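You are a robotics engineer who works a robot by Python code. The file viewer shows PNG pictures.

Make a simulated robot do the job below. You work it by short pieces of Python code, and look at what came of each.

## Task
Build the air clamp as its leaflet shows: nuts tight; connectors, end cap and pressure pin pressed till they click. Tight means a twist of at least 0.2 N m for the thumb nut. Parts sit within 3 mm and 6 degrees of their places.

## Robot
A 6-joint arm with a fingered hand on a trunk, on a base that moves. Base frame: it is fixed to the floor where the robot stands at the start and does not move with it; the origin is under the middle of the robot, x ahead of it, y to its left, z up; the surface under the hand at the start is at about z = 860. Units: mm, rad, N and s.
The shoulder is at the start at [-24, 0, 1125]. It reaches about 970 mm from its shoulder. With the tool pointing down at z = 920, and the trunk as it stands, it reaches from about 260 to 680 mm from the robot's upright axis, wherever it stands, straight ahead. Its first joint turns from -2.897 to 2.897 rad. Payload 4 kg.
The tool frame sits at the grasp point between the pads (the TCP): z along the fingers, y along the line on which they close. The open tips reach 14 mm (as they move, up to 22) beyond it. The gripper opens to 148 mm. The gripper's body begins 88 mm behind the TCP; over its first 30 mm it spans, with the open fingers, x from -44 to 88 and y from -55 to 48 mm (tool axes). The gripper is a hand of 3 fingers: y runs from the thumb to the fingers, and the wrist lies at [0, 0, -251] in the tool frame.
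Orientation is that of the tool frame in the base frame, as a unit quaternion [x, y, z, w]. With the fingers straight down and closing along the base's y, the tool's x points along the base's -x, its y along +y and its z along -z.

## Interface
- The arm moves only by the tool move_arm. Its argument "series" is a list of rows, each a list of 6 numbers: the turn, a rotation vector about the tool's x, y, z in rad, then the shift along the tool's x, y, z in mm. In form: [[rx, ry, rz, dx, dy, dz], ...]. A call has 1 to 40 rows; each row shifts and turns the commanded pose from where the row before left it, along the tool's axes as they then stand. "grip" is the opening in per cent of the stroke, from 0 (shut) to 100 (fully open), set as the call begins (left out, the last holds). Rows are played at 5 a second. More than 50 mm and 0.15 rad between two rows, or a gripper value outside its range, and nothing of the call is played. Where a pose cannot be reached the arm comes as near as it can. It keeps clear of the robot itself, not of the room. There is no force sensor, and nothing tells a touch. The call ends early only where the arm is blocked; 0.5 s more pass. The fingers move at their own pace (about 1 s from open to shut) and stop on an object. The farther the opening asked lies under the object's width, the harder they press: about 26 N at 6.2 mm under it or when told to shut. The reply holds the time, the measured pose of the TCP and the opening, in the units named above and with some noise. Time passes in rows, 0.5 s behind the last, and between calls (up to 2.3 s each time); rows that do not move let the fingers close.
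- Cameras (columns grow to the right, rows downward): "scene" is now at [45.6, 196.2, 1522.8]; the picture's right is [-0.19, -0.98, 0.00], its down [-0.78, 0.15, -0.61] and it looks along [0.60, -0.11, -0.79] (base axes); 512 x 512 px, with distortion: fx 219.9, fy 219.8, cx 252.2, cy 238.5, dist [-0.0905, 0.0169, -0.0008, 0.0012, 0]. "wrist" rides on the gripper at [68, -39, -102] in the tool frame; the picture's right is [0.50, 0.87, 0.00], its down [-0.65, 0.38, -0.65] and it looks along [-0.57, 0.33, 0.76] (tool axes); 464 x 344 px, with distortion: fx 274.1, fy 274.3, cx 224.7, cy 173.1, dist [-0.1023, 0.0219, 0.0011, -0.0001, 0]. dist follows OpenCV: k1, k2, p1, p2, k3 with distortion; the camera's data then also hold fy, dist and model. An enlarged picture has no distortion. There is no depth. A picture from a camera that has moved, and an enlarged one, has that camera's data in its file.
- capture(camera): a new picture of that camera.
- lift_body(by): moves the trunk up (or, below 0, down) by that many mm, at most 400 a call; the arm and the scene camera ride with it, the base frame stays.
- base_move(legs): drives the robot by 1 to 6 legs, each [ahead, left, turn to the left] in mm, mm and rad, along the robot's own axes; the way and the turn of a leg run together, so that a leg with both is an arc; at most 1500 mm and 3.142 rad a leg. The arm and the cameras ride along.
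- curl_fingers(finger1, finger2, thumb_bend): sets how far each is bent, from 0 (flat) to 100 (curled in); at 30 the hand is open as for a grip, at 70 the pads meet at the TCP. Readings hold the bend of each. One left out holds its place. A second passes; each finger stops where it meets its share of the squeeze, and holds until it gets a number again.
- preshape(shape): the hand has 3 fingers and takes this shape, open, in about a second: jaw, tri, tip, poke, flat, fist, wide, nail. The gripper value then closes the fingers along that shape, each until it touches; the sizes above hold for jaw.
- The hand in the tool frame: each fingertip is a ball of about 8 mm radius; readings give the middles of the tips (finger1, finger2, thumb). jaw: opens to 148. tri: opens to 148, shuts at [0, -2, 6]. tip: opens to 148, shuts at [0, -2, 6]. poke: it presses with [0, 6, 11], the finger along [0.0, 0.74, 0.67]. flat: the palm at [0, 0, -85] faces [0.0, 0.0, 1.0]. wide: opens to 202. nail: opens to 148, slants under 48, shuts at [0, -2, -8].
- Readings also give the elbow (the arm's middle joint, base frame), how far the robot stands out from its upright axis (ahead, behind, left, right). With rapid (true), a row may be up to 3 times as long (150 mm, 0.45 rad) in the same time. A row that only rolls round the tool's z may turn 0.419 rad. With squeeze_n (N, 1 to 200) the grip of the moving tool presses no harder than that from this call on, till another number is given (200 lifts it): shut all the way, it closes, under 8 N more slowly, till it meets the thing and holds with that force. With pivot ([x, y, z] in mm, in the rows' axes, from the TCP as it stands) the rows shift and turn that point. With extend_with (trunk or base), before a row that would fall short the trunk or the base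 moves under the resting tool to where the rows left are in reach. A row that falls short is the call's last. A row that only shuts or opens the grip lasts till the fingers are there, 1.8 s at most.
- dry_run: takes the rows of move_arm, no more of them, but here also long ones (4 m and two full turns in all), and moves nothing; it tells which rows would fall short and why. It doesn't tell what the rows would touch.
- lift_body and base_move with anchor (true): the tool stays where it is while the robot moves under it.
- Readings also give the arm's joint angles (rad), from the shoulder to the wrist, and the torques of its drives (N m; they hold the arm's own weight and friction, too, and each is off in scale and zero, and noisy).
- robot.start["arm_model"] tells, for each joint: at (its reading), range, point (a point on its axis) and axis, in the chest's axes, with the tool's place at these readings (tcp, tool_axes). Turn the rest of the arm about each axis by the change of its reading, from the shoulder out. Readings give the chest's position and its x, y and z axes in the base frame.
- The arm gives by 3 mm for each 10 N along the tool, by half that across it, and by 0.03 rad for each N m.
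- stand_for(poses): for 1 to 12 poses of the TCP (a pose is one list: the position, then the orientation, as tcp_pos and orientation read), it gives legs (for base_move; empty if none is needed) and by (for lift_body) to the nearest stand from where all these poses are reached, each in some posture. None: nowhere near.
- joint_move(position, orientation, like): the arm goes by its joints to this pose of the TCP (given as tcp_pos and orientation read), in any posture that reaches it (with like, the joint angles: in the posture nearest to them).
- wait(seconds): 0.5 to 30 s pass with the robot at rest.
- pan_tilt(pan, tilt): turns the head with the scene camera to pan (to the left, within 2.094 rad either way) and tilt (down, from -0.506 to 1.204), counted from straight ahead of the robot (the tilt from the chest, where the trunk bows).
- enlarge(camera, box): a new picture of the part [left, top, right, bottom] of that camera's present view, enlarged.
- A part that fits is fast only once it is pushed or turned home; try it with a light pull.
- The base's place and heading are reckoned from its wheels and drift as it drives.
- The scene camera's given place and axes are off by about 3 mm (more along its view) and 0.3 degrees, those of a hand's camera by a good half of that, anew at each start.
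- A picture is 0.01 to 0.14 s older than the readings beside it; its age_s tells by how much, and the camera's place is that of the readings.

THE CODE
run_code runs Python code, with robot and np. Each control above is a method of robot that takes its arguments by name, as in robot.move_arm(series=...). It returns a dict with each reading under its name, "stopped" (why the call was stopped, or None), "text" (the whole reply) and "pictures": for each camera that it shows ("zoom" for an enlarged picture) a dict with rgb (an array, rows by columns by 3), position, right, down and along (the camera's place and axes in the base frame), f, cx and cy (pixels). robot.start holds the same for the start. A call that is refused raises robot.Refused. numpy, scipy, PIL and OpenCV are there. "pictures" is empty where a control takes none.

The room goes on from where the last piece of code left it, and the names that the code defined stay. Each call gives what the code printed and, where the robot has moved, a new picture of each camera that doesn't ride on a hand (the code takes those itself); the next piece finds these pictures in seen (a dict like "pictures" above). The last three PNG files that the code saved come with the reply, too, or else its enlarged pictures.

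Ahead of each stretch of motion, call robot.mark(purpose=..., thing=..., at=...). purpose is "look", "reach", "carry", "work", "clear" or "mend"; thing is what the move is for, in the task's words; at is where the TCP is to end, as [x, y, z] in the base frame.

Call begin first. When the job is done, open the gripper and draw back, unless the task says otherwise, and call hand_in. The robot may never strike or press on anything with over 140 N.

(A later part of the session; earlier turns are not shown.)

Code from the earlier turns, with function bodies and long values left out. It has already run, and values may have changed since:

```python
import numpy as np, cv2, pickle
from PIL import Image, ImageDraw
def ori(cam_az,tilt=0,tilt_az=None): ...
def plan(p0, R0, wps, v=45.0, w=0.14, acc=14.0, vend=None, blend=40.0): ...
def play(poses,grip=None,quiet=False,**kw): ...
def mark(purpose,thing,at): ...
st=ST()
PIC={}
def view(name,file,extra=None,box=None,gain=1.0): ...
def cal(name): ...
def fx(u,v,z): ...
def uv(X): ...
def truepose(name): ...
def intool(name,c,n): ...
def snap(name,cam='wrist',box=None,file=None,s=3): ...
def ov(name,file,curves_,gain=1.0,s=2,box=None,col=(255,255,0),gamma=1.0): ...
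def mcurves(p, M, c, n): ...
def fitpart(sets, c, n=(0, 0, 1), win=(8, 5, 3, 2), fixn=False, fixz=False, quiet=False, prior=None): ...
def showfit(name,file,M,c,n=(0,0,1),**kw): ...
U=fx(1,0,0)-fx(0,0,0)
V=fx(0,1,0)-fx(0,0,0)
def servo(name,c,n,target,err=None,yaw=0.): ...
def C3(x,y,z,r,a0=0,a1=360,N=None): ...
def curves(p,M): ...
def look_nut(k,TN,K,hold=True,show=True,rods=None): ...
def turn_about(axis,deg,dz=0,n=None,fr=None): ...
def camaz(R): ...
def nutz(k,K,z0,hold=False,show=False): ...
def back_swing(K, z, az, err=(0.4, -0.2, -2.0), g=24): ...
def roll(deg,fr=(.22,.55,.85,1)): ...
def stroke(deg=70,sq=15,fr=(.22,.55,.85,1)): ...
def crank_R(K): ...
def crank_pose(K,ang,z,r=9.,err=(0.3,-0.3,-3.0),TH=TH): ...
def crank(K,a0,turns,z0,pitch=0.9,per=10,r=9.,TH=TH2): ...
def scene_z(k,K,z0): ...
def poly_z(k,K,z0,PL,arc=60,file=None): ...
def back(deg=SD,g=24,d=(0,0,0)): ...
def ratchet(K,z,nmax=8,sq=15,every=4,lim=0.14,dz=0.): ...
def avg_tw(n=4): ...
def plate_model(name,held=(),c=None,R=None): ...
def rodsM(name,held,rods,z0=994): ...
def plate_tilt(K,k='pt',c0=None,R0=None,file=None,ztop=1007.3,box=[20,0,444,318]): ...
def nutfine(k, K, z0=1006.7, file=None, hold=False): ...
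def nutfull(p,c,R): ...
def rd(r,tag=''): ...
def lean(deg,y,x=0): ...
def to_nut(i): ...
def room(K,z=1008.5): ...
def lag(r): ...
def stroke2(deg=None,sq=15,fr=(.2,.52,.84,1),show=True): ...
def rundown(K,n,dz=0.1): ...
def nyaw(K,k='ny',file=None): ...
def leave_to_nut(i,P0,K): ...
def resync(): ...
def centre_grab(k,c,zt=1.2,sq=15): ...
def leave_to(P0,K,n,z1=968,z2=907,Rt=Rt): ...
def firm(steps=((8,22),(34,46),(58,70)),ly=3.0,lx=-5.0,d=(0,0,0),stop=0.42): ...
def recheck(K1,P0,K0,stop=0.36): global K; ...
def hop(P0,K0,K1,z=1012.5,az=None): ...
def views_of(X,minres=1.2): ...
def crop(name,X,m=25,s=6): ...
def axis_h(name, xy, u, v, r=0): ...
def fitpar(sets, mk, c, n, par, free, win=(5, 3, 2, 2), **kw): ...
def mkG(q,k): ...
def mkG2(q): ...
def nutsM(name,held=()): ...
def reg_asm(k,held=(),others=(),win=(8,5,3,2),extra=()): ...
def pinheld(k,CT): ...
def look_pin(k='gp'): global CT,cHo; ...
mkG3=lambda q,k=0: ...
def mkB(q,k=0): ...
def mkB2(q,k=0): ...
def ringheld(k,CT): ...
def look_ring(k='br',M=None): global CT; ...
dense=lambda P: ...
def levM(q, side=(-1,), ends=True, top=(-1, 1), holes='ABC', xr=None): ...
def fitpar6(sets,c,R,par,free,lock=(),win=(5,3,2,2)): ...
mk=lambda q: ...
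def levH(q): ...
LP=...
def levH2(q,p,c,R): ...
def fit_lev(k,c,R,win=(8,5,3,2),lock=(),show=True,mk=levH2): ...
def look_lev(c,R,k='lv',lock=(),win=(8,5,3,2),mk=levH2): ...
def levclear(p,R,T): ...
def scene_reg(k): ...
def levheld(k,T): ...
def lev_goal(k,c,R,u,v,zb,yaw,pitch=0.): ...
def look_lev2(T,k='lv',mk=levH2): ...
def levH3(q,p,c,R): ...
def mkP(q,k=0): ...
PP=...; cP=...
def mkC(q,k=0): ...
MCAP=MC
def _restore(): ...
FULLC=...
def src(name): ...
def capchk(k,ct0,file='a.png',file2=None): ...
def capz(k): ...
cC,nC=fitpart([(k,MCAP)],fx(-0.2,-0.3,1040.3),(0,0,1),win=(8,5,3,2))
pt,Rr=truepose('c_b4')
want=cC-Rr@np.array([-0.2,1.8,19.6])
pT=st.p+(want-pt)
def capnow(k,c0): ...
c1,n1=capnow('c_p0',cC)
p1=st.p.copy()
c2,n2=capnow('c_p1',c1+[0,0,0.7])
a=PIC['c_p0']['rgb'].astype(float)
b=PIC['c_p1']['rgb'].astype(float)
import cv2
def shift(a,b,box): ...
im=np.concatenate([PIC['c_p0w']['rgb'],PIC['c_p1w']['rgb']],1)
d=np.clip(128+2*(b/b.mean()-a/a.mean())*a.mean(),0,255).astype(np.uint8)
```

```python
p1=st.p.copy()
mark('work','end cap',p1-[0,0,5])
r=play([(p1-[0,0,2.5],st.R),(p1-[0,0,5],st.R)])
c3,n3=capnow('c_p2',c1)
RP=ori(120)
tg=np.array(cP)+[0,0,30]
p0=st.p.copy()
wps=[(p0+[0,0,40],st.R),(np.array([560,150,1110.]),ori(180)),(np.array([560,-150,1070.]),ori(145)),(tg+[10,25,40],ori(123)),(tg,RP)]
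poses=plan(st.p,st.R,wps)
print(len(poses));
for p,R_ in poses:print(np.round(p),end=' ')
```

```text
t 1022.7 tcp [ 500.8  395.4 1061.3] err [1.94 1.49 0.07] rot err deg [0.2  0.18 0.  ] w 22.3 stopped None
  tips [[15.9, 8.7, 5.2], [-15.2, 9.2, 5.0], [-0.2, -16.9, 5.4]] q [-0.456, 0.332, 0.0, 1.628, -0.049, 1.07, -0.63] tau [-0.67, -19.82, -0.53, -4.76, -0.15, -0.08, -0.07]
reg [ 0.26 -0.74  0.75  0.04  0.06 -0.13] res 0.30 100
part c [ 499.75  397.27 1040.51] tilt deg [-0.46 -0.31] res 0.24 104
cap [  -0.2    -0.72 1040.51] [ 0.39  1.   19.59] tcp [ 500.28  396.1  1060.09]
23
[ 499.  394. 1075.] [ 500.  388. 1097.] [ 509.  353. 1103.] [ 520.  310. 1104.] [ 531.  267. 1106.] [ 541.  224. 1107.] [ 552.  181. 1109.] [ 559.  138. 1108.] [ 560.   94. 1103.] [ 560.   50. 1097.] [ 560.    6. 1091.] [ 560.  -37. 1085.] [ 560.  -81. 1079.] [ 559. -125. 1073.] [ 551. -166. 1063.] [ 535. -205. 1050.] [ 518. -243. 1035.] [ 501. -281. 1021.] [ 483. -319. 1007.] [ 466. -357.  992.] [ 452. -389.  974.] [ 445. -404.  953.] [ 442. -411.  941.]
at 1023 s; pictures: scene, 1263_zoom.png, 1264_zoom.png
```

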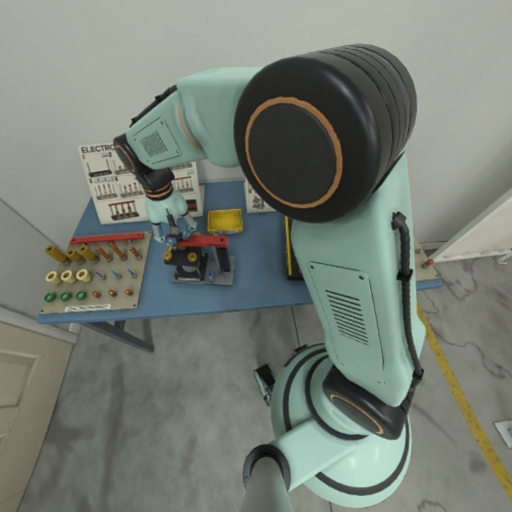

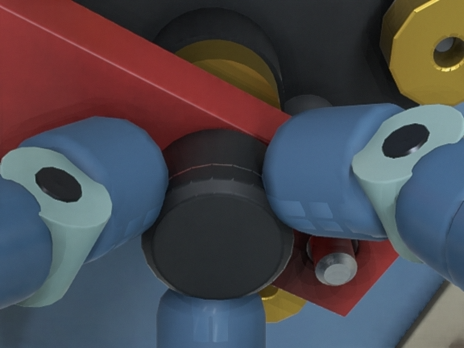

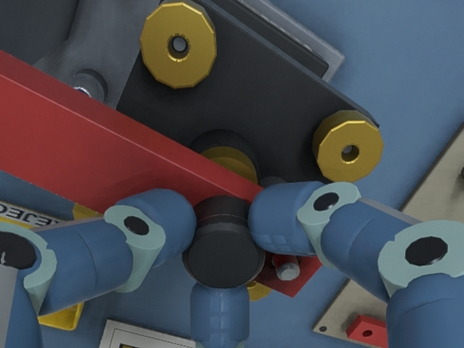

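```python
mark('clear','end cap',st.p+[0,0,45])
p0=st.p.copy()
r=play([(p0+[0,0,0.7],st.R),(p0+[0,0,1.5],st.R)],grip=26,squeeze_n=15,quiet=True)
wps=[(p0+[0,0,52],st.R),(np.array([560,150,1110.]),ori(180)),(np.array([560,-150,1070.]),ori(145)),(tg+[10,25,40],ori(123)),(tg,RP)]
poses=plan(st.p,st.R,wps,blend=25)
mark('reach','pressure pin',tg)
r=play(poses);resync()
snap('p_1',box=[150,30,310,150],s=2);snap('p_1w',box=[70,0,390,240],s=2,file='b.png')
cPn,nP=fitpart([('p_1',mkP(PP))],cP,(0,0,1),win=(14,8,4,2),fixn=True);print(intool('p_1',cPn,nP))
showfit('p_1','a.png',mkP(PP),cPn,nP)
```

```text
t 1029.4 tcp [ 444.9 -408.4  939.4] err [ 2.52  3.04 -1.7 ] rot err deg [0.16 0.32 0.16] w 40.1 stopped None
  tips [[23.8, 13.5, 6.0], [-24.6, 14.7, 4.9], [-0.2, -26.9, 6.5]] q [1.314, 0.634, 0.0, 1.644, 0.169, 0.841, -1.089] tau [1.33, -26.76, -0.57, -4.81, -0.19, 0.1, -0.07]
resync [ 2.52  3.04 -1.7 ] [0.16 0.32 0.16]
part c [ 442.53 -412.14  907.07] tilt deg [0. 0.] res 0.39 142
(array([-3.91, -2.44, 32.3 ]), array([ 0., -0., -1.]))
at 1029 s; pictures: scene, b.png, a.png
```

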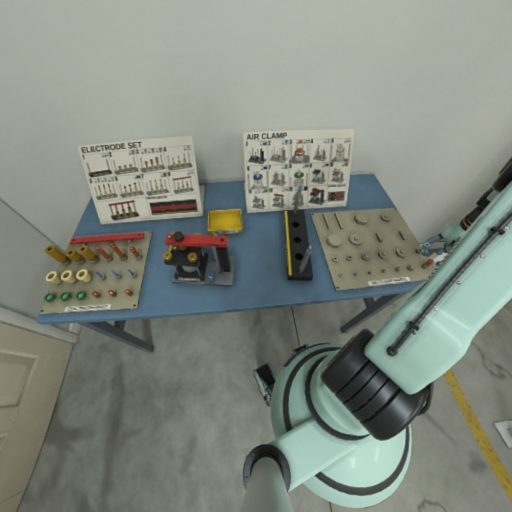

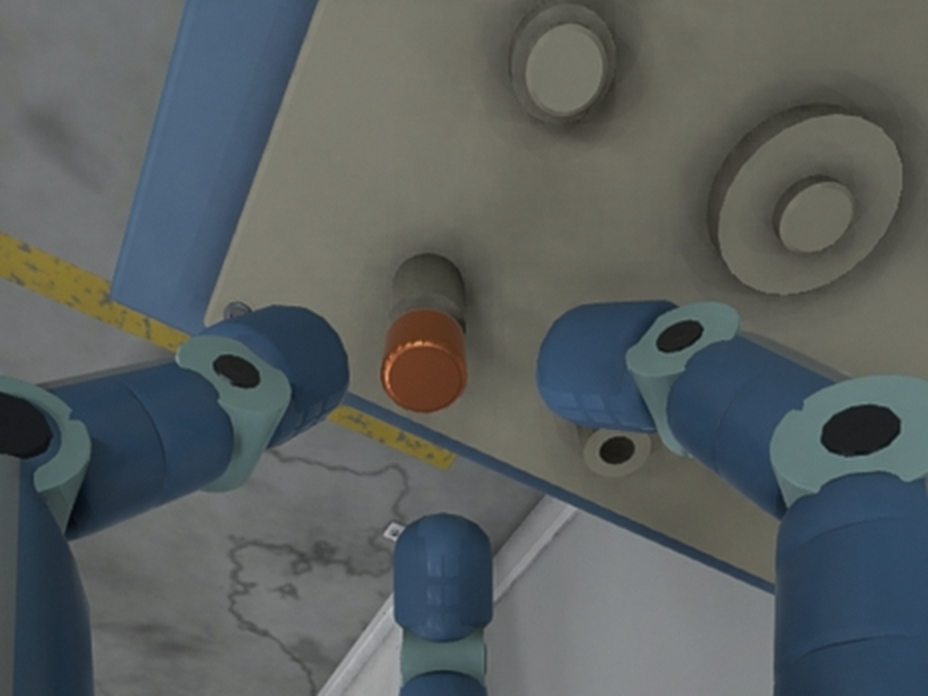

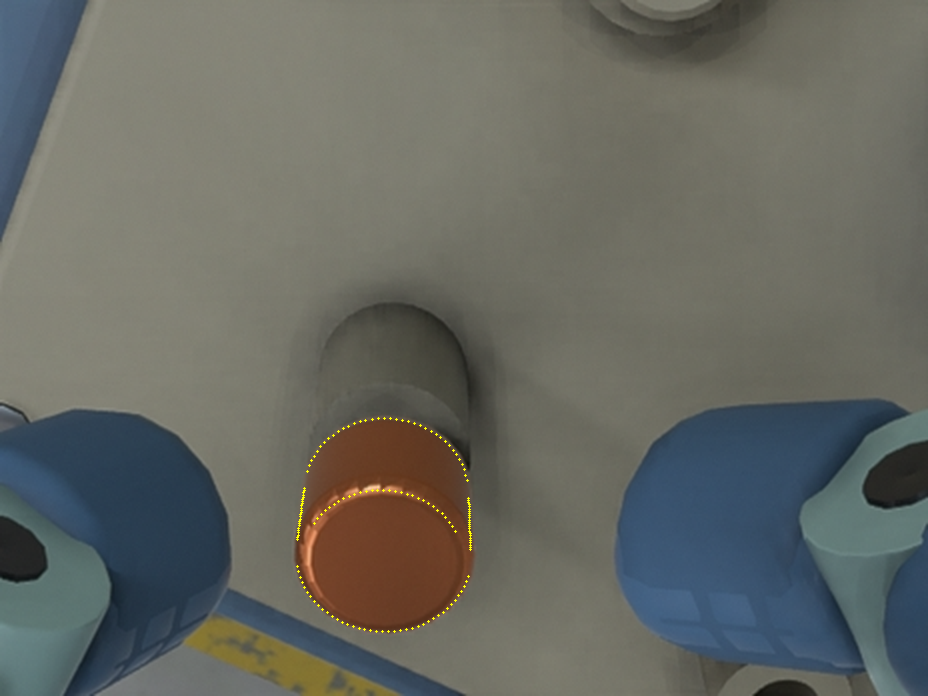

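```python
src('fitpar')
for r_ in (8.5,9,9.5):
    M_=[('c',0,r_,[(-85,85)]),('s',r_,1,14)]
    c_,n_=fitpart([('p_1',M_)],np.r_[cPn[:2],866.8],(0,0,1),win=(10,6,3,2),fixn=True,fixz=True)
o=np.array(cal('p_1')['position'])
M_=[('c',0,9,[(-85,85)]),('s',9,1,14)]
c_,n_=fitpart([('p_1',M_)],np.r_[cPn[:2],866.8],(0,0,1),win=(10,6,3,2),fixn=True,fixz=True)
ray=cPn-o;t=((c_-o)[:2]@ray[:2])/(ray[:2]@ray[:2]);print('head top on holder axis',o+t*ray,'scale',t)
ov('p_1','a.png',[np.r_[c_[:2],0]+C3(0,0,z,r_,0,360,N=50) for z,r_ in [(866.8,9),(886.8,9)]],gain=1.6,s=4,box=(120,130,280,330))
```

```text
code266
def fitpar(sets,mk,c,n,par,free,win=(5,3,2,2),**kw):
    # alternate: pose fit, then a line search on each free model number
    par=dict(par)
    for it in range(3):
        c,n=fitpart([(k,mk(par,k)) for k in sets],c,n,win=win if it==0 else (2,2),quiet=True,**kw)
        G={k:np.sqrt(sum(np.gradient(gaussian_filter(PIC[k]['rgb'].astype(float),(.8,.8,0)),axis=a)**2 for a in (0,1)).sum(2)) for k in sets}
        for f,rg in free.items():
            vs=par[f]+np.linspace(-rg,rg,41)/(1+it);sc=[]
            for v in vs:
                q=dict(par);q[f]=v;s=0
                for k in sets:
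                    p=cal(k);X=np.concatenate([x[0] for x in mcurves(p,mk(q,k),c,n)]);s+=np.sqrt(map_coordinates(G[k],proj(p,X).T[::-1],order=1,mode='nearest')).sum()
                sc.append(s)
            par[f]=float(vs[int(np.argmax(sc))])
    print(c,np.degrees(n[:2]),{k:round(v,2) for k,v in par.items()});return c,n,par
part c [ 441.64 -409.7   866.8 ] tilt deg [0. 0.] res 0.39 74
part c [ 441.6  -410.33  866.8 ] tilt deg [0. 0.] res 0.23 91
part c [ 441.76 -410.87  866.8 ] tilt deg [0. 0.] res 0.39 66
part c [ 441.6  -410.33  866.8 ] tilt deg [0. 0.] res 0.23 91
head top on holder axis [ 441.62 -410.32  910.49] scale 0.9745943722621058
at 1029 s; pictures: a.png
```

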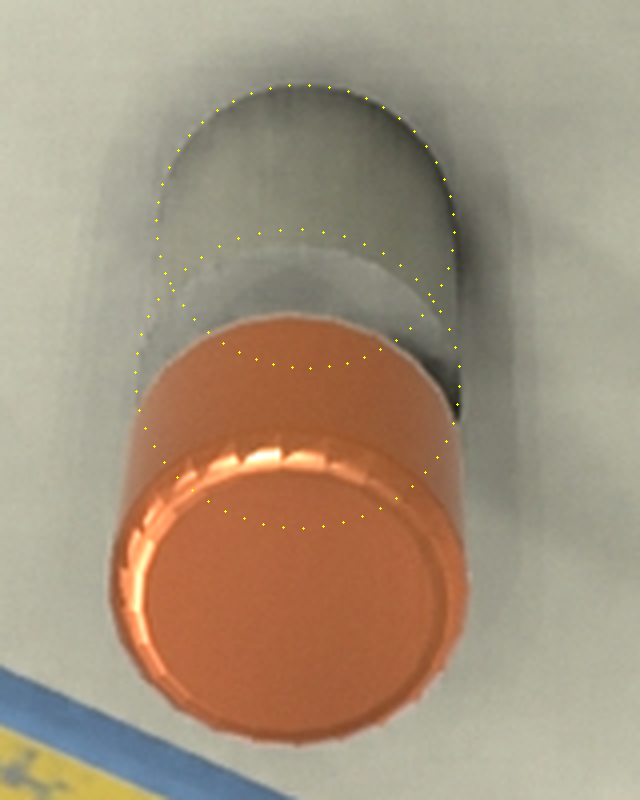

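```python
PP['r']=8.8;PP['hb']=-13.9
cPn,nP=fitpart([('p_1',mkP(PP))],[442,-411,909.5],(0,0,1),win=(4,3,2),fixn=True)
pt,Rr=truepose('p_1')
want=np.array([441.8,-410.7,910.0])-RP@np.array([0,1.5,-1.5])
pT=st.p+(want-pt);print(pT-st.p)
mark('reach','pressure pin',pT)
r=play(plan(st.p,st.R,[(pT+[0,0,12],RP),(pT,RP)],v=12,acc=7,vend=4,blend=8),grip=22)
CTP=(np.array([0,1.5,-1.5]),np.array([0,0,-1.]))
k='p_2';snap(k,box=[150,70,310,190],s=2);pt,Rr=truepose(k)
c,n=fitpart([(k,mkP(PP))],[441.8,-410.7,910.0],(0,0,1),win=(14,8,4,2),fixn=True);print(intool(k,c,n),pt);showfit(k,'a.png',mkP(PP),c,n,gain=1.3)
```

```text
part c [ 442.01 -411.11  909.02] tilt deg [0. 0.] res 0.37 150
[ -4.82  -2.4  -30.87]
t 1030.7 tcp [ 440.1 -411.9  906.1] err [ 0.02 -1.1  -2.43] rot err deg [0.16 0.32 0.16] w 32.4 stopped None
  tips [[21.1, 11.6, 5.8], [-20.5, 12.1, 5.8], [-0.1, -23.6, 5.8]] q [1.318, 0.688, 0.0, 1.66, 0.18, 0.771, -1.108] tau [1.47, -27.06, -0.46, -4.55, -0.07, 0.13, -0.1]
part c [ 441.63 -410.55  911.98] tilt deg [0. 0.] res 0.24 143
(array([ 1.31,  1.45, -5.78]), array([ 0., -0., -1.])) [ 440.16 -411.85  906.2 ]
at 1031 s; pictures: scene, a.png
```

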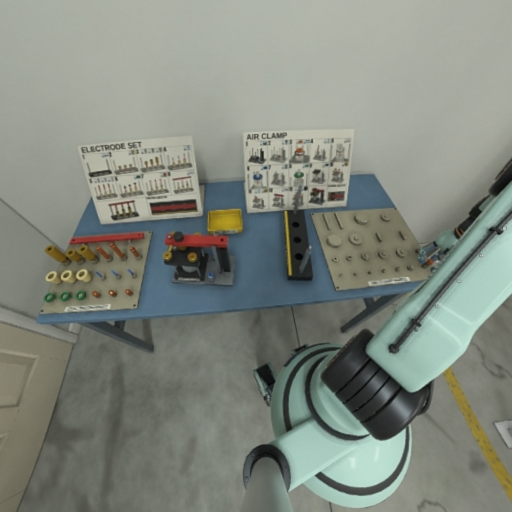

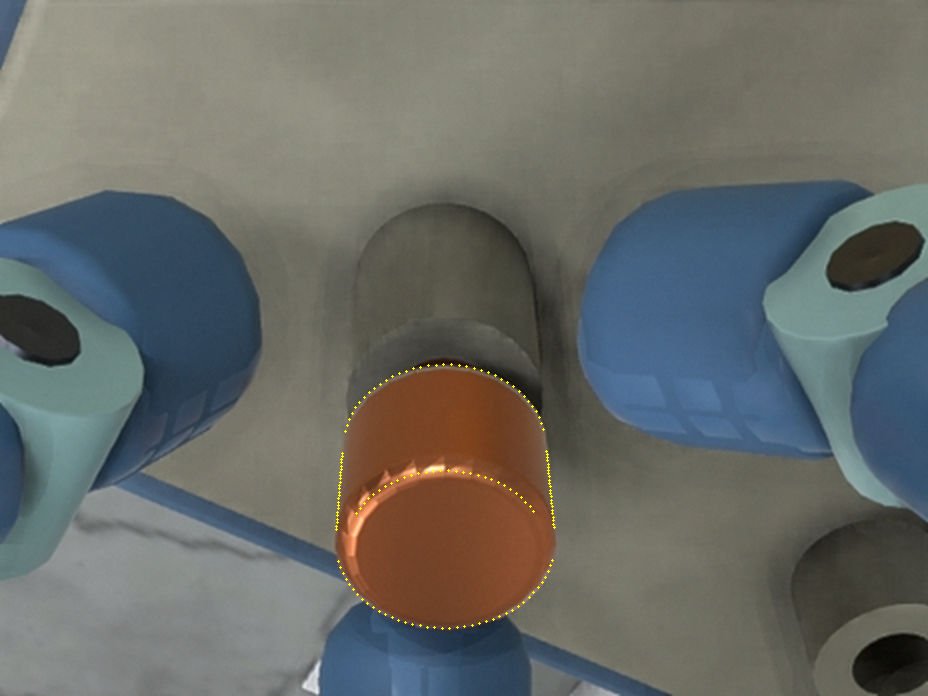

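```python
pT=st.p+[0,0.9,2.8]
mark('reach','pressure pin',pT)
r=play([(pT,RP)],quiet=True)
r=play([(pT,RP)]*4,grip=0,squeeze_n=10)
MPH=[('c',PP['hb'],PP['r'],[(-25,25)]),('c',-PP['ch'],PP['r'],[(85,275)]),('c',0,PP['r']-PP['ch'],[(-60,60)])]
PP['r']=8.88
k='p_3';snap(k,box=[150,70,310,190],s=2);pt,Rr=truepose(k)
c,n=fitpart([(k,MPH)],[441.8,-410.9,911.2],(0,0,1),win=(14,8,4,2),fixn=True);print(intool(k,c,n),pt);showfit(k,'a.png',mkP(PP),c,n,gain=1.3)
```

```text
t 1032.9 tcp [ 440.8 -411.1  907.8] err [ 0.72 -1.2  -3.53] rot err deg [0.16 0.32 0.16] w 14.7 stopped None
  tips [[13.5, 6.5, 5.4], [-12.7, 6.3, 5.5], [0.7, -13.8, 5.5]] q [1.318, 0.684, 0.0, 1.66, 0.18, 0.777, -1.108] tau [1.51, -27.12, -0.54, -4.75, -0.1, 0.14, -0.12]
part c [ 441.22 -409.8   912.53] tilt deg [0. 0.] res 0.30 82
(array([ 1.36,  0.8 , -4.02]), array([ 0., -0., -1.])) [ 440.4  -411.16  908.51]
at 1033 s; pictures: scene, a.png
```

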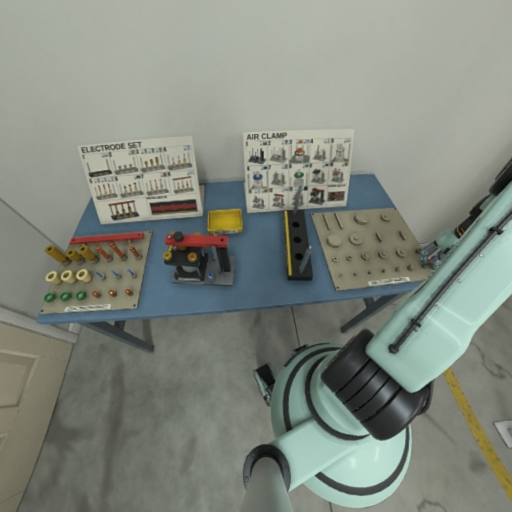

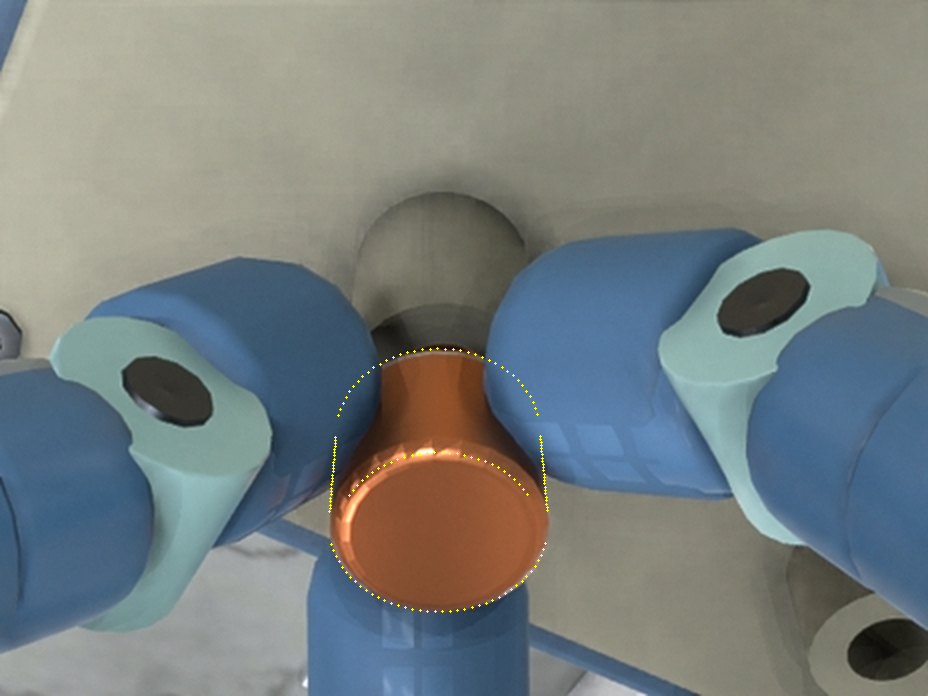

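```python
resync()
RP2=ori(203.1)
tgt=fx(118.3,0.5,1102)-RP2@np.array([0.7,1.0,0])
p0=st.p.copy()
lift=[(p0+[0,0,z],st.R) for z in (5,14,26,40)]
wps=[(p0+[0,0,70],st.R),(np.array([510,-170,1090.]),ori(145)),(np.array([525,60,1122.]),ori(175)),(tgt+[5,-25,16],ori(200)),(tgt,RP2)]
poses=lift+plan(lift[-1][0],st.R,wps,blend=28,acc=20,vend=12)
for p,R_ in poses:print(np.round(p),end=' ')
mark('carry','pressure pin',tgt)
r=play(poses);resync()
snap('q_1',box=[150,40,310,160],s=2,file='a.png');snap('q_1w',box=[70,0,390,240],s=2,file='b.png')
```

```text
resync [ 0.72 -1.2  -3.53] [0.16 0.32 0.16]
[ 441. -411.  913.] [ 441. -411.  922.] [ 441. -411.  934.] [ 441. -411.  948.] [ 441. -411.  967.] [ 448. -388.  989.] [ 458. -350. 1006.] [ 469. -313. 1024.] [ 480. -275. 1041.] [ 490. -238. 1058.] [ 501. -201. 1076.] [ 510. -162. 1090.] [ 513. -120. 1097.] [ 516.  -78. 1103.] [ 519.  -36. 1109.] [ 521.    6. 1114.] [ 524.   48. 1120.] [ 520.   90. 1121.] [ 513.  132. 1121.] [ 506.  174. 1120.] [ 499.  216. 1119.] [ 493.  249. 1117.] [ 489.  269. 1108.] [ 487.  278. 1102.] t 1038.2 tcp [ 488.   278.6 1101. ] err [ 0.62  0.21 -1.  ] rot err deg [-0.47 -0.2  -0.1 ] w 14.3 stopped None
  tips [[12.7, 7.8, 4.6], [-12.7, 6.3, 5.5], [0.6, -11.9, 4.6]] q [-0.29, 0.072, 0.0, 1.88, -0.052, 1.066, -0.794] tau [-0.26, -17.31, -0.26, -5.38, -0.09, 0.25, -0.08]
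resync [ 0.62  0.21 -1.  ] [-0.47 -0.2  -0.1 ]
at 1038 s; pictures: scene, a.png, b.png
```

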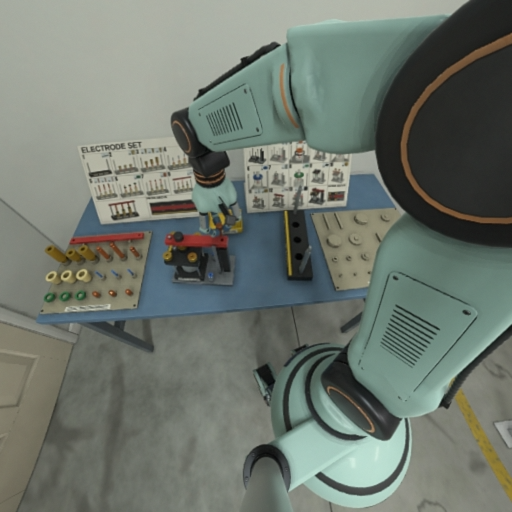

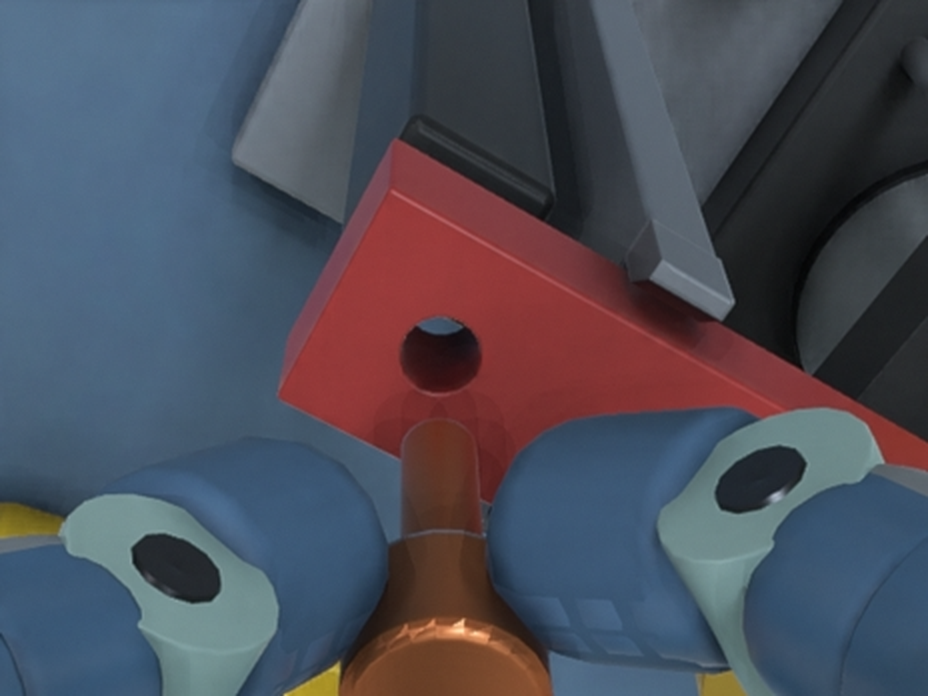

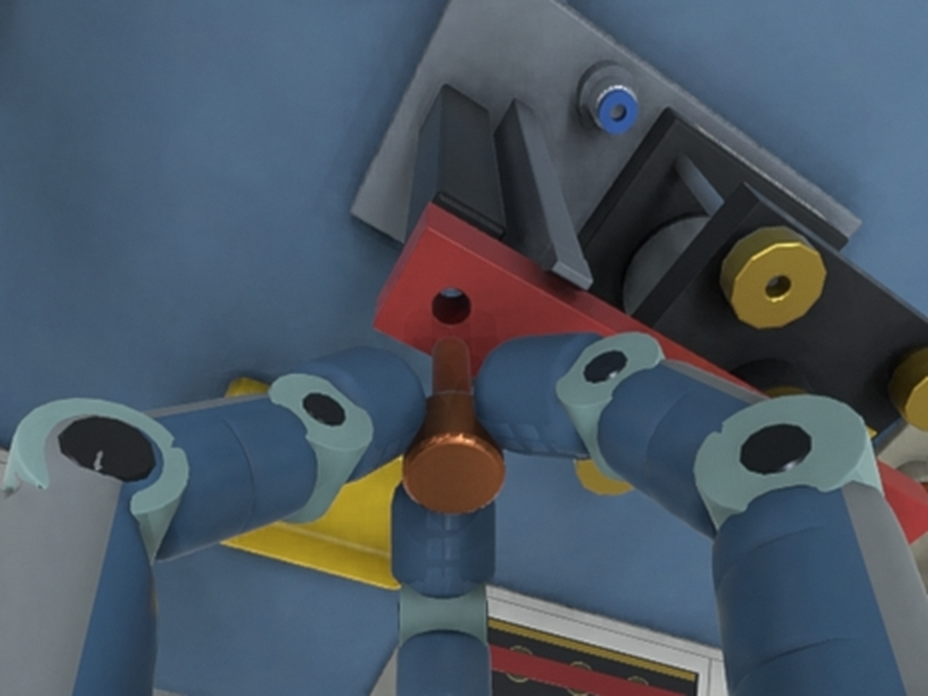

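```python
snap('q_1',box=[140,55,320,190],s=2);snap('q_1z',box=[185,75,265,135],s=2)
pt,Rr=truepose('q_1w');reg_asm('q_1w',[(pt+Rr@np.array([0,1,8]),20)],others=('q_1','q_1z'))
pt,Rr=truepose('q_1');print(pt)
PP.update(rs=4.0,L=-44.0,rt=3.2)
def mkQ(q,k=0):
    head=[('c',q['hb'],q['r'],[(-25,25)]),('c',-q['ch'],q['r'],[(85,275)]),('c',0,q['r']-q['ch'],[(-60,60)])]
    sh=[('s',q['rs'],q['L']+3,-26),('c',q['L']+1,q['rs'],[(-75,75)])]
    return sh if str(k).endswith('z') else head+sh
cQ,nQ=fitpart([('q_1',mkQ(PP)[:3])],pt+Rr@np.array([0.7,1.0,-3]),(0,0,1),win=(10,6,3,2),fixn=True)
ov('q_1','a.png',[x[0] for x in mcurves(cal('q_1'),mkQ(PP),cQ,nQ)],gain=1.5)
cH,_=fitpart([('q_1z',[('c',0,4.48,[(-180,180)])])],fx(118.3,0.5,1040.3),(0,0,1),win=(16,8,4,2),fixn=True,fixz=True);print('hole',uv(cH))
ov('q_1z','b.png',[x[0] for x in mcurves(cal('q_1z'),mkQ(PP,'z'),cQ,nQ)]+[cH+C3(0,0,0,4.48,0,360,N=40)],gain=1.5)
```

```text
reg [-0.7  -0.92  0.16 -0.06 -0.1  -0.09] res 0.22 87
[ 488.41  278.06 1099.58]
part c [ 487.78  279.77 1103.06] tilt deg [0. 0.] res 0.29 71
part c [ 487.04  279.   1040.3 ] tilt deg [0. 0.] res 0.51 71
hole [ 118.74    0.79 1040.3 ]
at 1038 s; pictures: a.png, b.png
```

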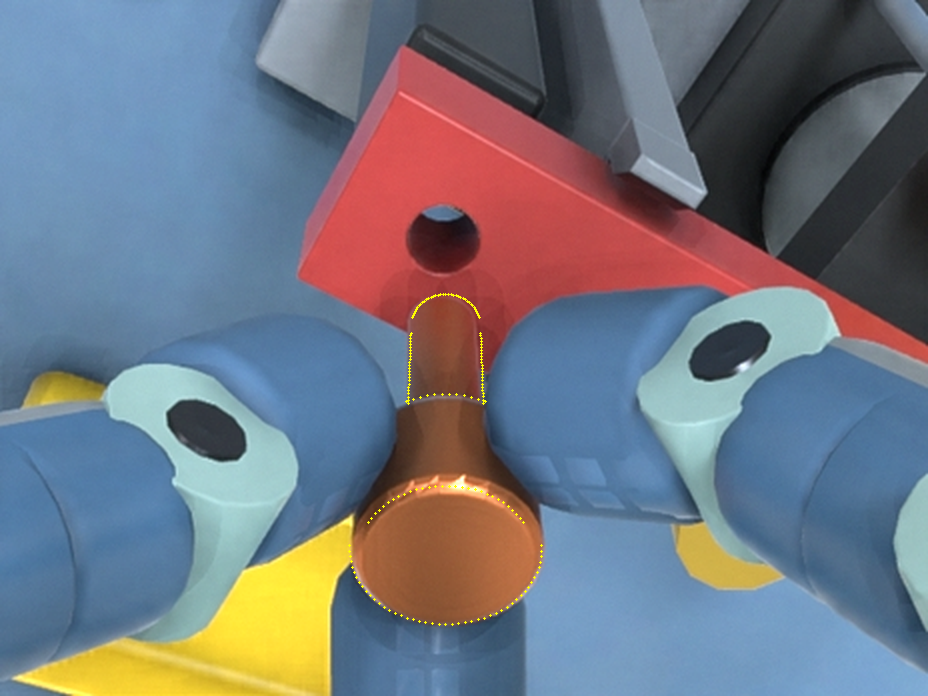

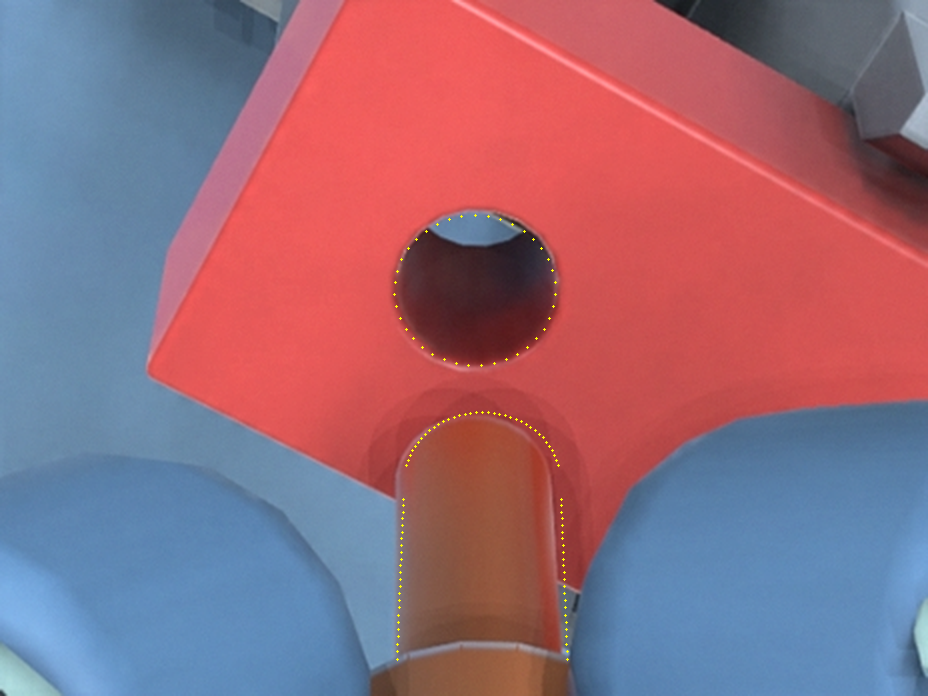

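```python
PP.update(rs=3.92,L=-44.0)
cQ,nQ=fitpart([('q_1',mkQ(PP)),('q_1z',mkQ(PP,'z'))],cQ,(0,0,1),win=(5,4,3,2))
tip=cQ+PP['L']*nQ;print('tip',uv(tip),'top',uv(cQ),intool('q_1',cQ,nQ))
cH,_=fitpart([('q_1z',[('c',0,4.6,[(-180,180)])])],cH,(0,0,1),win=(4,3,2),fixn=True,fixz=True);print('hole',uv(cH))
ov('q_1z','b.png',[x[0] for x in mcurves(cal('q_1z'),mkQ(PP,'z'),cQ,nQ)]+[cH+C3(0,0,0,4.6,0,360,N=40)],gain=1.5)
ov('q_1','a.png',[x[0] for x in mcurves(cal('q_1'),mkQ(PP),cQ,nQ)],gain=1.5)
print(LP)
```

```text
part c [ 487.86  279.95 1102.96] tilt deg [-0.18  0.74] res 0.31 249
tip [ 118.24    1.69 1058.97] top [ 117.7     1.49 1102.96] (array([ 0.76,  1.78, -3.4 ]), array([ 0.  ,  0.01, -1.  ]))
part c [ 486.91  278.99 1040.3 ] tilt deg [0. 0.] res 0.49 89
hole [ 118.76    0.66 1040.3 ]
{'x0': -40, 'x1': 131.375, 'w': 13.935, 't': 15.016666666666667, 'xA': -27.2, 'xB': 0, 'xC': 117.76, 'rA': 5.115, 'rB': 6.675000000000001, 'rC': 4.4775, 'wn': 13.315}
at 1038 s; pictures: b.png, a.png
```

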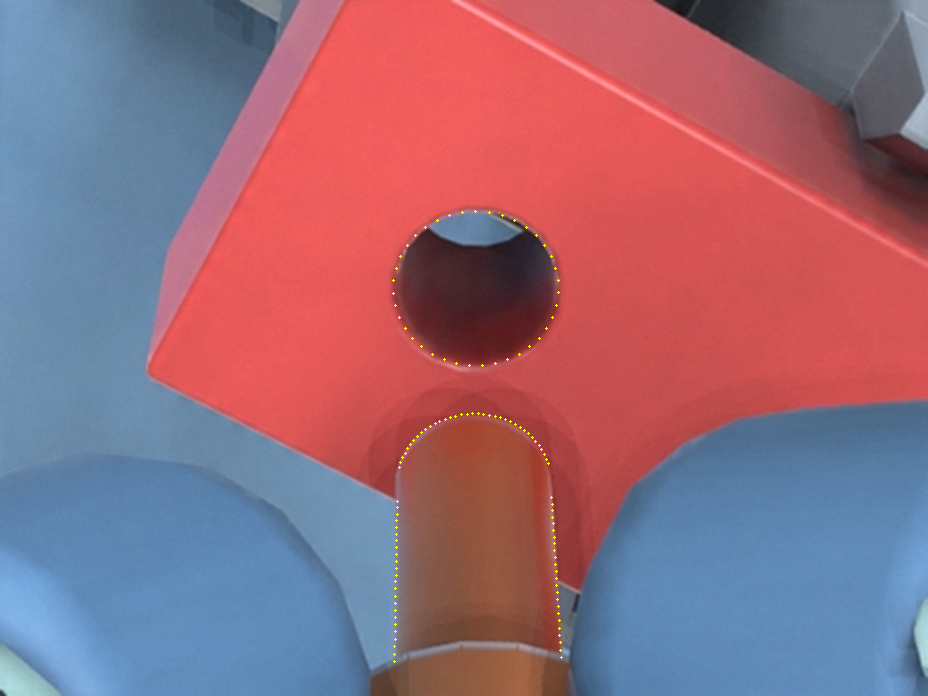

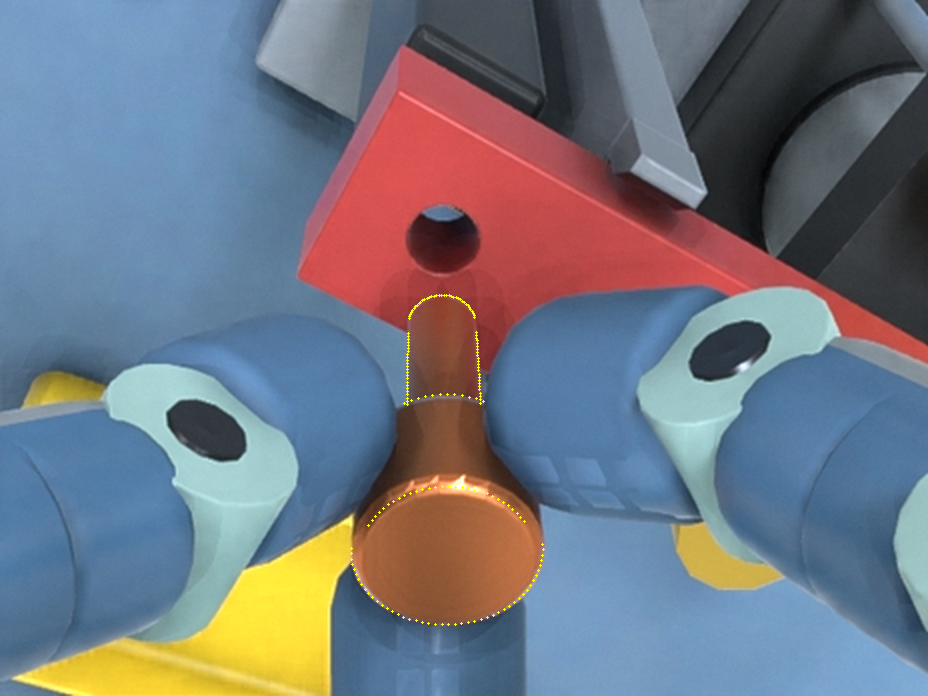

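```python
pT,RT_=servo('q_1',tip,nQ,np.r_[cH[:2],1046.0])
print(pT-st.p)
mark('carry','pressure pin',pT)
r=play(plan(st.p,st.R,[(pT,RT_)],v=7,acc=4))
QT=intool('q_1',cQ,nQ)
def pinchk(k,hole=True,arc=(-100,100),sh=True):
    global cH
    snap(k,box=[140,55,320,190],s=2);snap(k+'z',box=[185,75,265,135],s=2);snap(k+'w',box=[70,0,390,240],s=2)
    pt,Rr=truepose(k+'w');reg_asm(k+'w',[(pt+Rr@np.array([0,1,8]),20)],others=(k,k+'z'))
    pt,Rr=truepose(k);print('tcp',pt)
    mk=mkQ if sh else (lambda q,kk=0:mkQ(q,kk)[:-1])
    c,n=fitpart([(k,mk(PP)),(k+'z',mk(PP,'z'))],pt+Rr@QT[0],Rr@QT[1],win=(4,3,2))
    tip=c+PP['L']*n;print('tip',uv(tip),'top',uv(c),intool(k,c,n))
    h=cH
    if hole:
        h,_=fitpart([(k+'z',[('c',0,4.6,[arc])])],cH,(0,0,1),win=(12,6,3,2),fixn=True,fixz=True);print('hole',uv(h))
    ov(k+'z','a.png',[x[0] for x in mcurves(cal(k+'z'),mk(PP,'z'),c,n)]+[h+C3(0,0,0,4.6,0,360,N=40)],gain=1.4)
    return c,n,tip,h
cQ,nQ,tip,h=pinchk('q_2',arc=(-80,80))
```

```text
[ -0.96  -0.92 -12.99]
t 1039.3 tcp [ 486.9  277.2 1087.2] err [-0.14 -0.48 -0.81] rot err deg [ 0.07 -0.11 -0.11] w 14.3 stopped None
  tips [[12.7, 7.8, 4.6], [-12.4, 7.9, 6.8], [0.6, -11.9, 4.6]] q [-0.279, 0.073, 0.0, 1.913, -0.04, 1.021, -0.81] tau [-0.57, -16.42, -0.77, -5.39, -0.15, 0.12, -0.12]
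reg [-0.53  0.11  0.5  -0.23 -0.12 -0.18] res 0.23 119
tcp [ 487.36  276.62 1087.35]
part c [ 485.14  277.84 1092.97] tilt deg [-0.97 -0.32] res 0.22 246
tip [ 119.79   -0.25 1048.98] top [ 120.12   -0.97 1092.97] (array([ 2.34,  0.97, -5.62]), array([ 0.01, -0.  , -1.  ]))
part c [ 486.84  279.24 1040.3 ] tilt deg [0. 0.] res 0.57 40
hole [ 118.53    0.56 1040.3 ]
at 1039 s; pictures: scene, a.png
```

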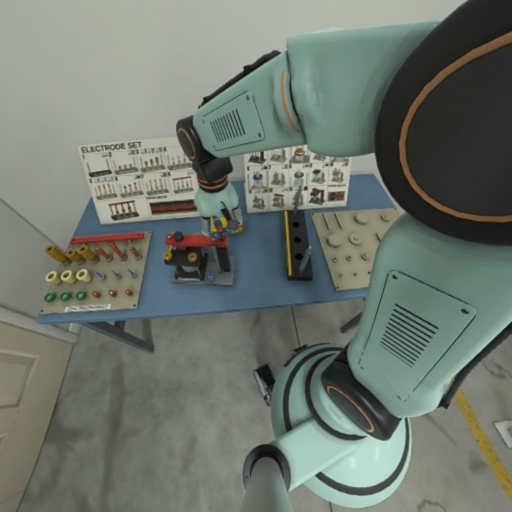

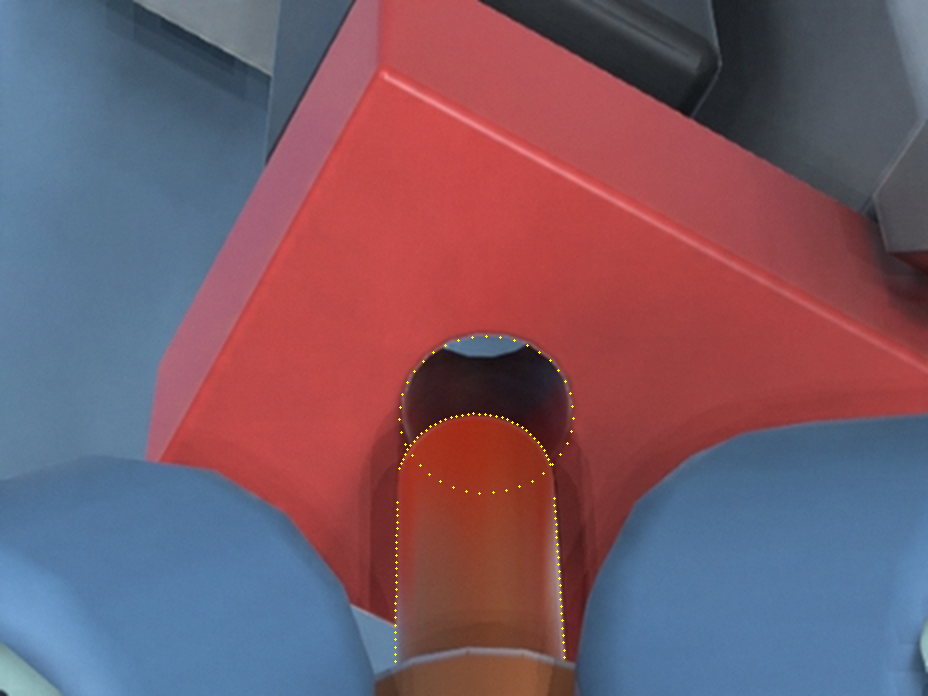

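```python
pt,Rr=truepose('q_2')
c=pt+Rr@QT[0];n=Rr@QT[1];tip=c+PP['L']*n;print('tip',uv(tip),'top',uv(c),np.degrees(n[:2]),'hole',uv(h))
ov('q_2','a.png',[x[0] for x in mcurves(cal('q_2'),mkQ(PP),c,n)],gain=1.4)
print(st.r['fingertips'])
```

```text
tip [ 119.26    0.75 1046.77] top [ 119.3     0.62 1090.77] [-0.17 -0.04] hole [ 118.53    0.56 1040.3 ]
[[12.7, 7.8, 4.6], [-12.4, 7.9, 6.8], [0.6, -11.9, 4.6]]
at 1039 s; pictures: a.png
```

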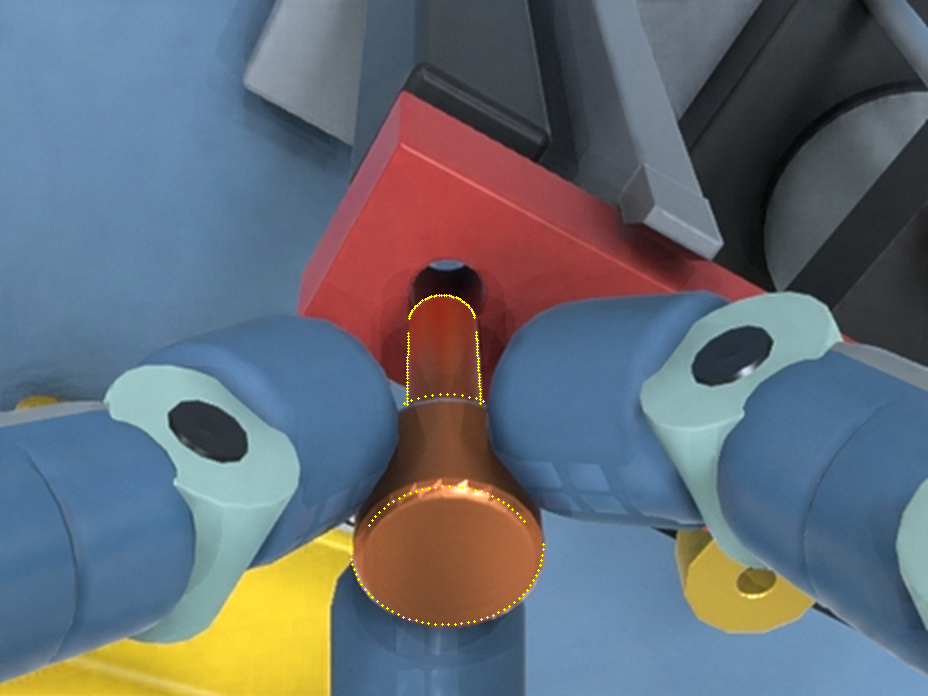

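```python
cH=h.copy()
p0=st.p+(-0.72*U-0.1*V)
mark('carry','pressure pin',p0-[0,0,10.5])
r=play([(p0-[0,0,z],st.R) for z in (2,4.5,6.5,8.5,10.5)])
cQ,nQ,tip,h=pinchk('q_3',hole=False,sh=False)
pt,Rr=truepose('q_3');c=pt+Rr@QT[0];n=Rr@QT[1];print('by seat: tip',uv(c+PP['L']*n))
```

```text
t 1040.4 tcp [ 487.   277.7 1080. ] err [-0.02 -0.71  2.49] rot err deg [ 0.18 -0.23  0.  ] w 13.5 stopped None
  tips [[12.7, 7.8, 4.6], [-12.4, 7.7, 5.4], [-0.6, -12.0, 6.0]] q [-0.283, 0.084, 0.0, 1.925, -0.042, 0.998, -0.803] tau [-0.48, -13.11, -0.53, -4.05, 0.13, 0.31, -0.16]
reg [ 0.01  0.07  0.23 -0.23 -0.08 -0.18] res 0.23 126
tcp [ 486.68  278.35 1080.12]
part c [ 484.85  279.18 1085.78] tilt deg [-0.93 -2.25] res 0.22 174
tip [ 117.02   -0.91 1041.82] top [ 118.82   -1.41 1085.78] (array([ 1.89,  0.64, -5.66]), array([ 0.01, -0.03, -1.  ]))
by seat: tip [ 117.54   -0.02 1039.54]
at 1040 s; pictures: scene, a.png
```

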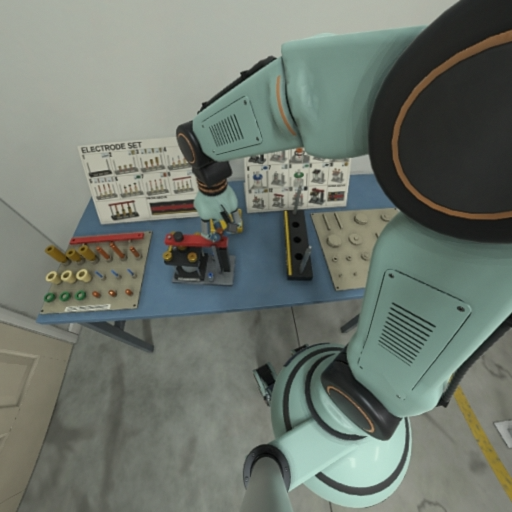

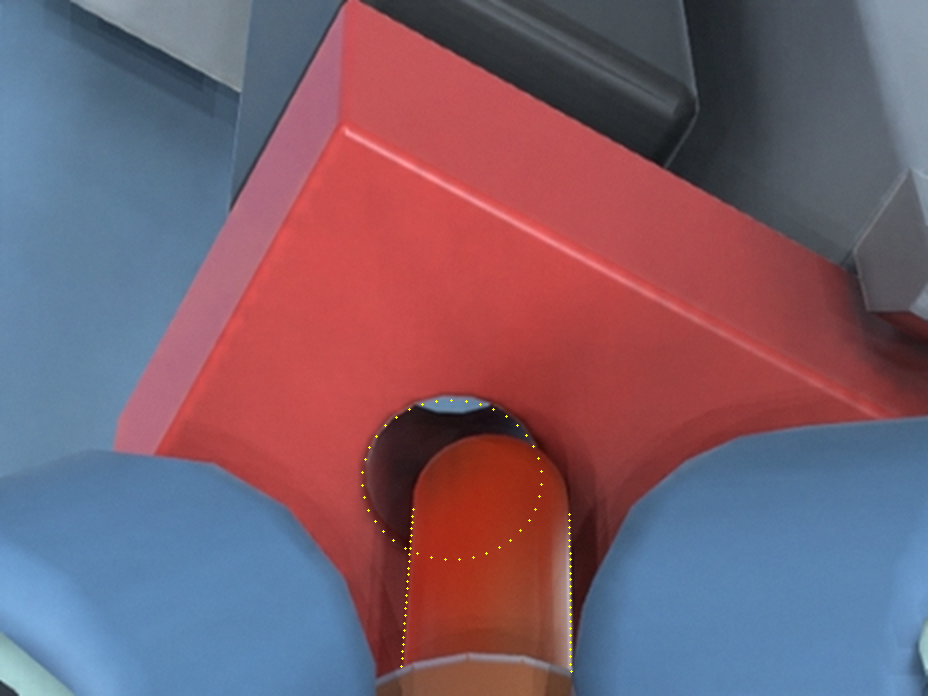

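```python
k='q_3z'
t_,_=fitpart([(k,[('c',1,3.92,[(-80,80)]),('s',3.92,2,6)])],fx(116.8,0.5,1040.3),(0,0,1),win=(14,8,4,2),fixn=True,fixz=True)
h,_=fitpart([(k,[('c',0,4.6,[(-110,30)])])],cH,(0,0,1),win=(6,4,2),fixn=True,fixz=True)
print('tip',uv(t_),'hole',uv(h),'offset',uv(t_)-uv(h))
ov(k,'a.png',[t_+C3(0,0,1,3.92,0,360,N=40),h+C3(0,0,0,4.6,0,360,N=40)],gain=1.4)
for kk in ('q_1','q_2','q_3'):
    print(kk,PIC[kk]['cmd'][0],truepose(kk)[0],truepose(kk)[0]-PIC[kk]['cmd'][0])
view('q_3','b.png',gain=1.3)
```

```text
part c [ 486.7   281.26 1040.3 ] tilt deg [0. 0.] res 0.40 93
part c [ 486.6   279.22 1040.3 ] tilt deg [0. 0.] res 0.13 30
tip [ 116.54    0.18 1040.3 ] hole [ 118.57    0.33 1040.3 ] offset [-2.04 -0.15  0.  ]
q_1 [ 488.   278.6 1101. ] [ 488.41  278.06 1099.58] [ 0.41 -0.54 -1.42]
q_2 [ 487.04  277.68 1088.01] [ 487.36  276.62 1087.35] [ 0.32 -1.06 -0.66]
q_3 [ 487.02  278.41 1077.51] [ 486.68  278.35 1080.12] [-0.35 -0.06  2.61]
at 1040 s; pictures: a.png, b.png
```

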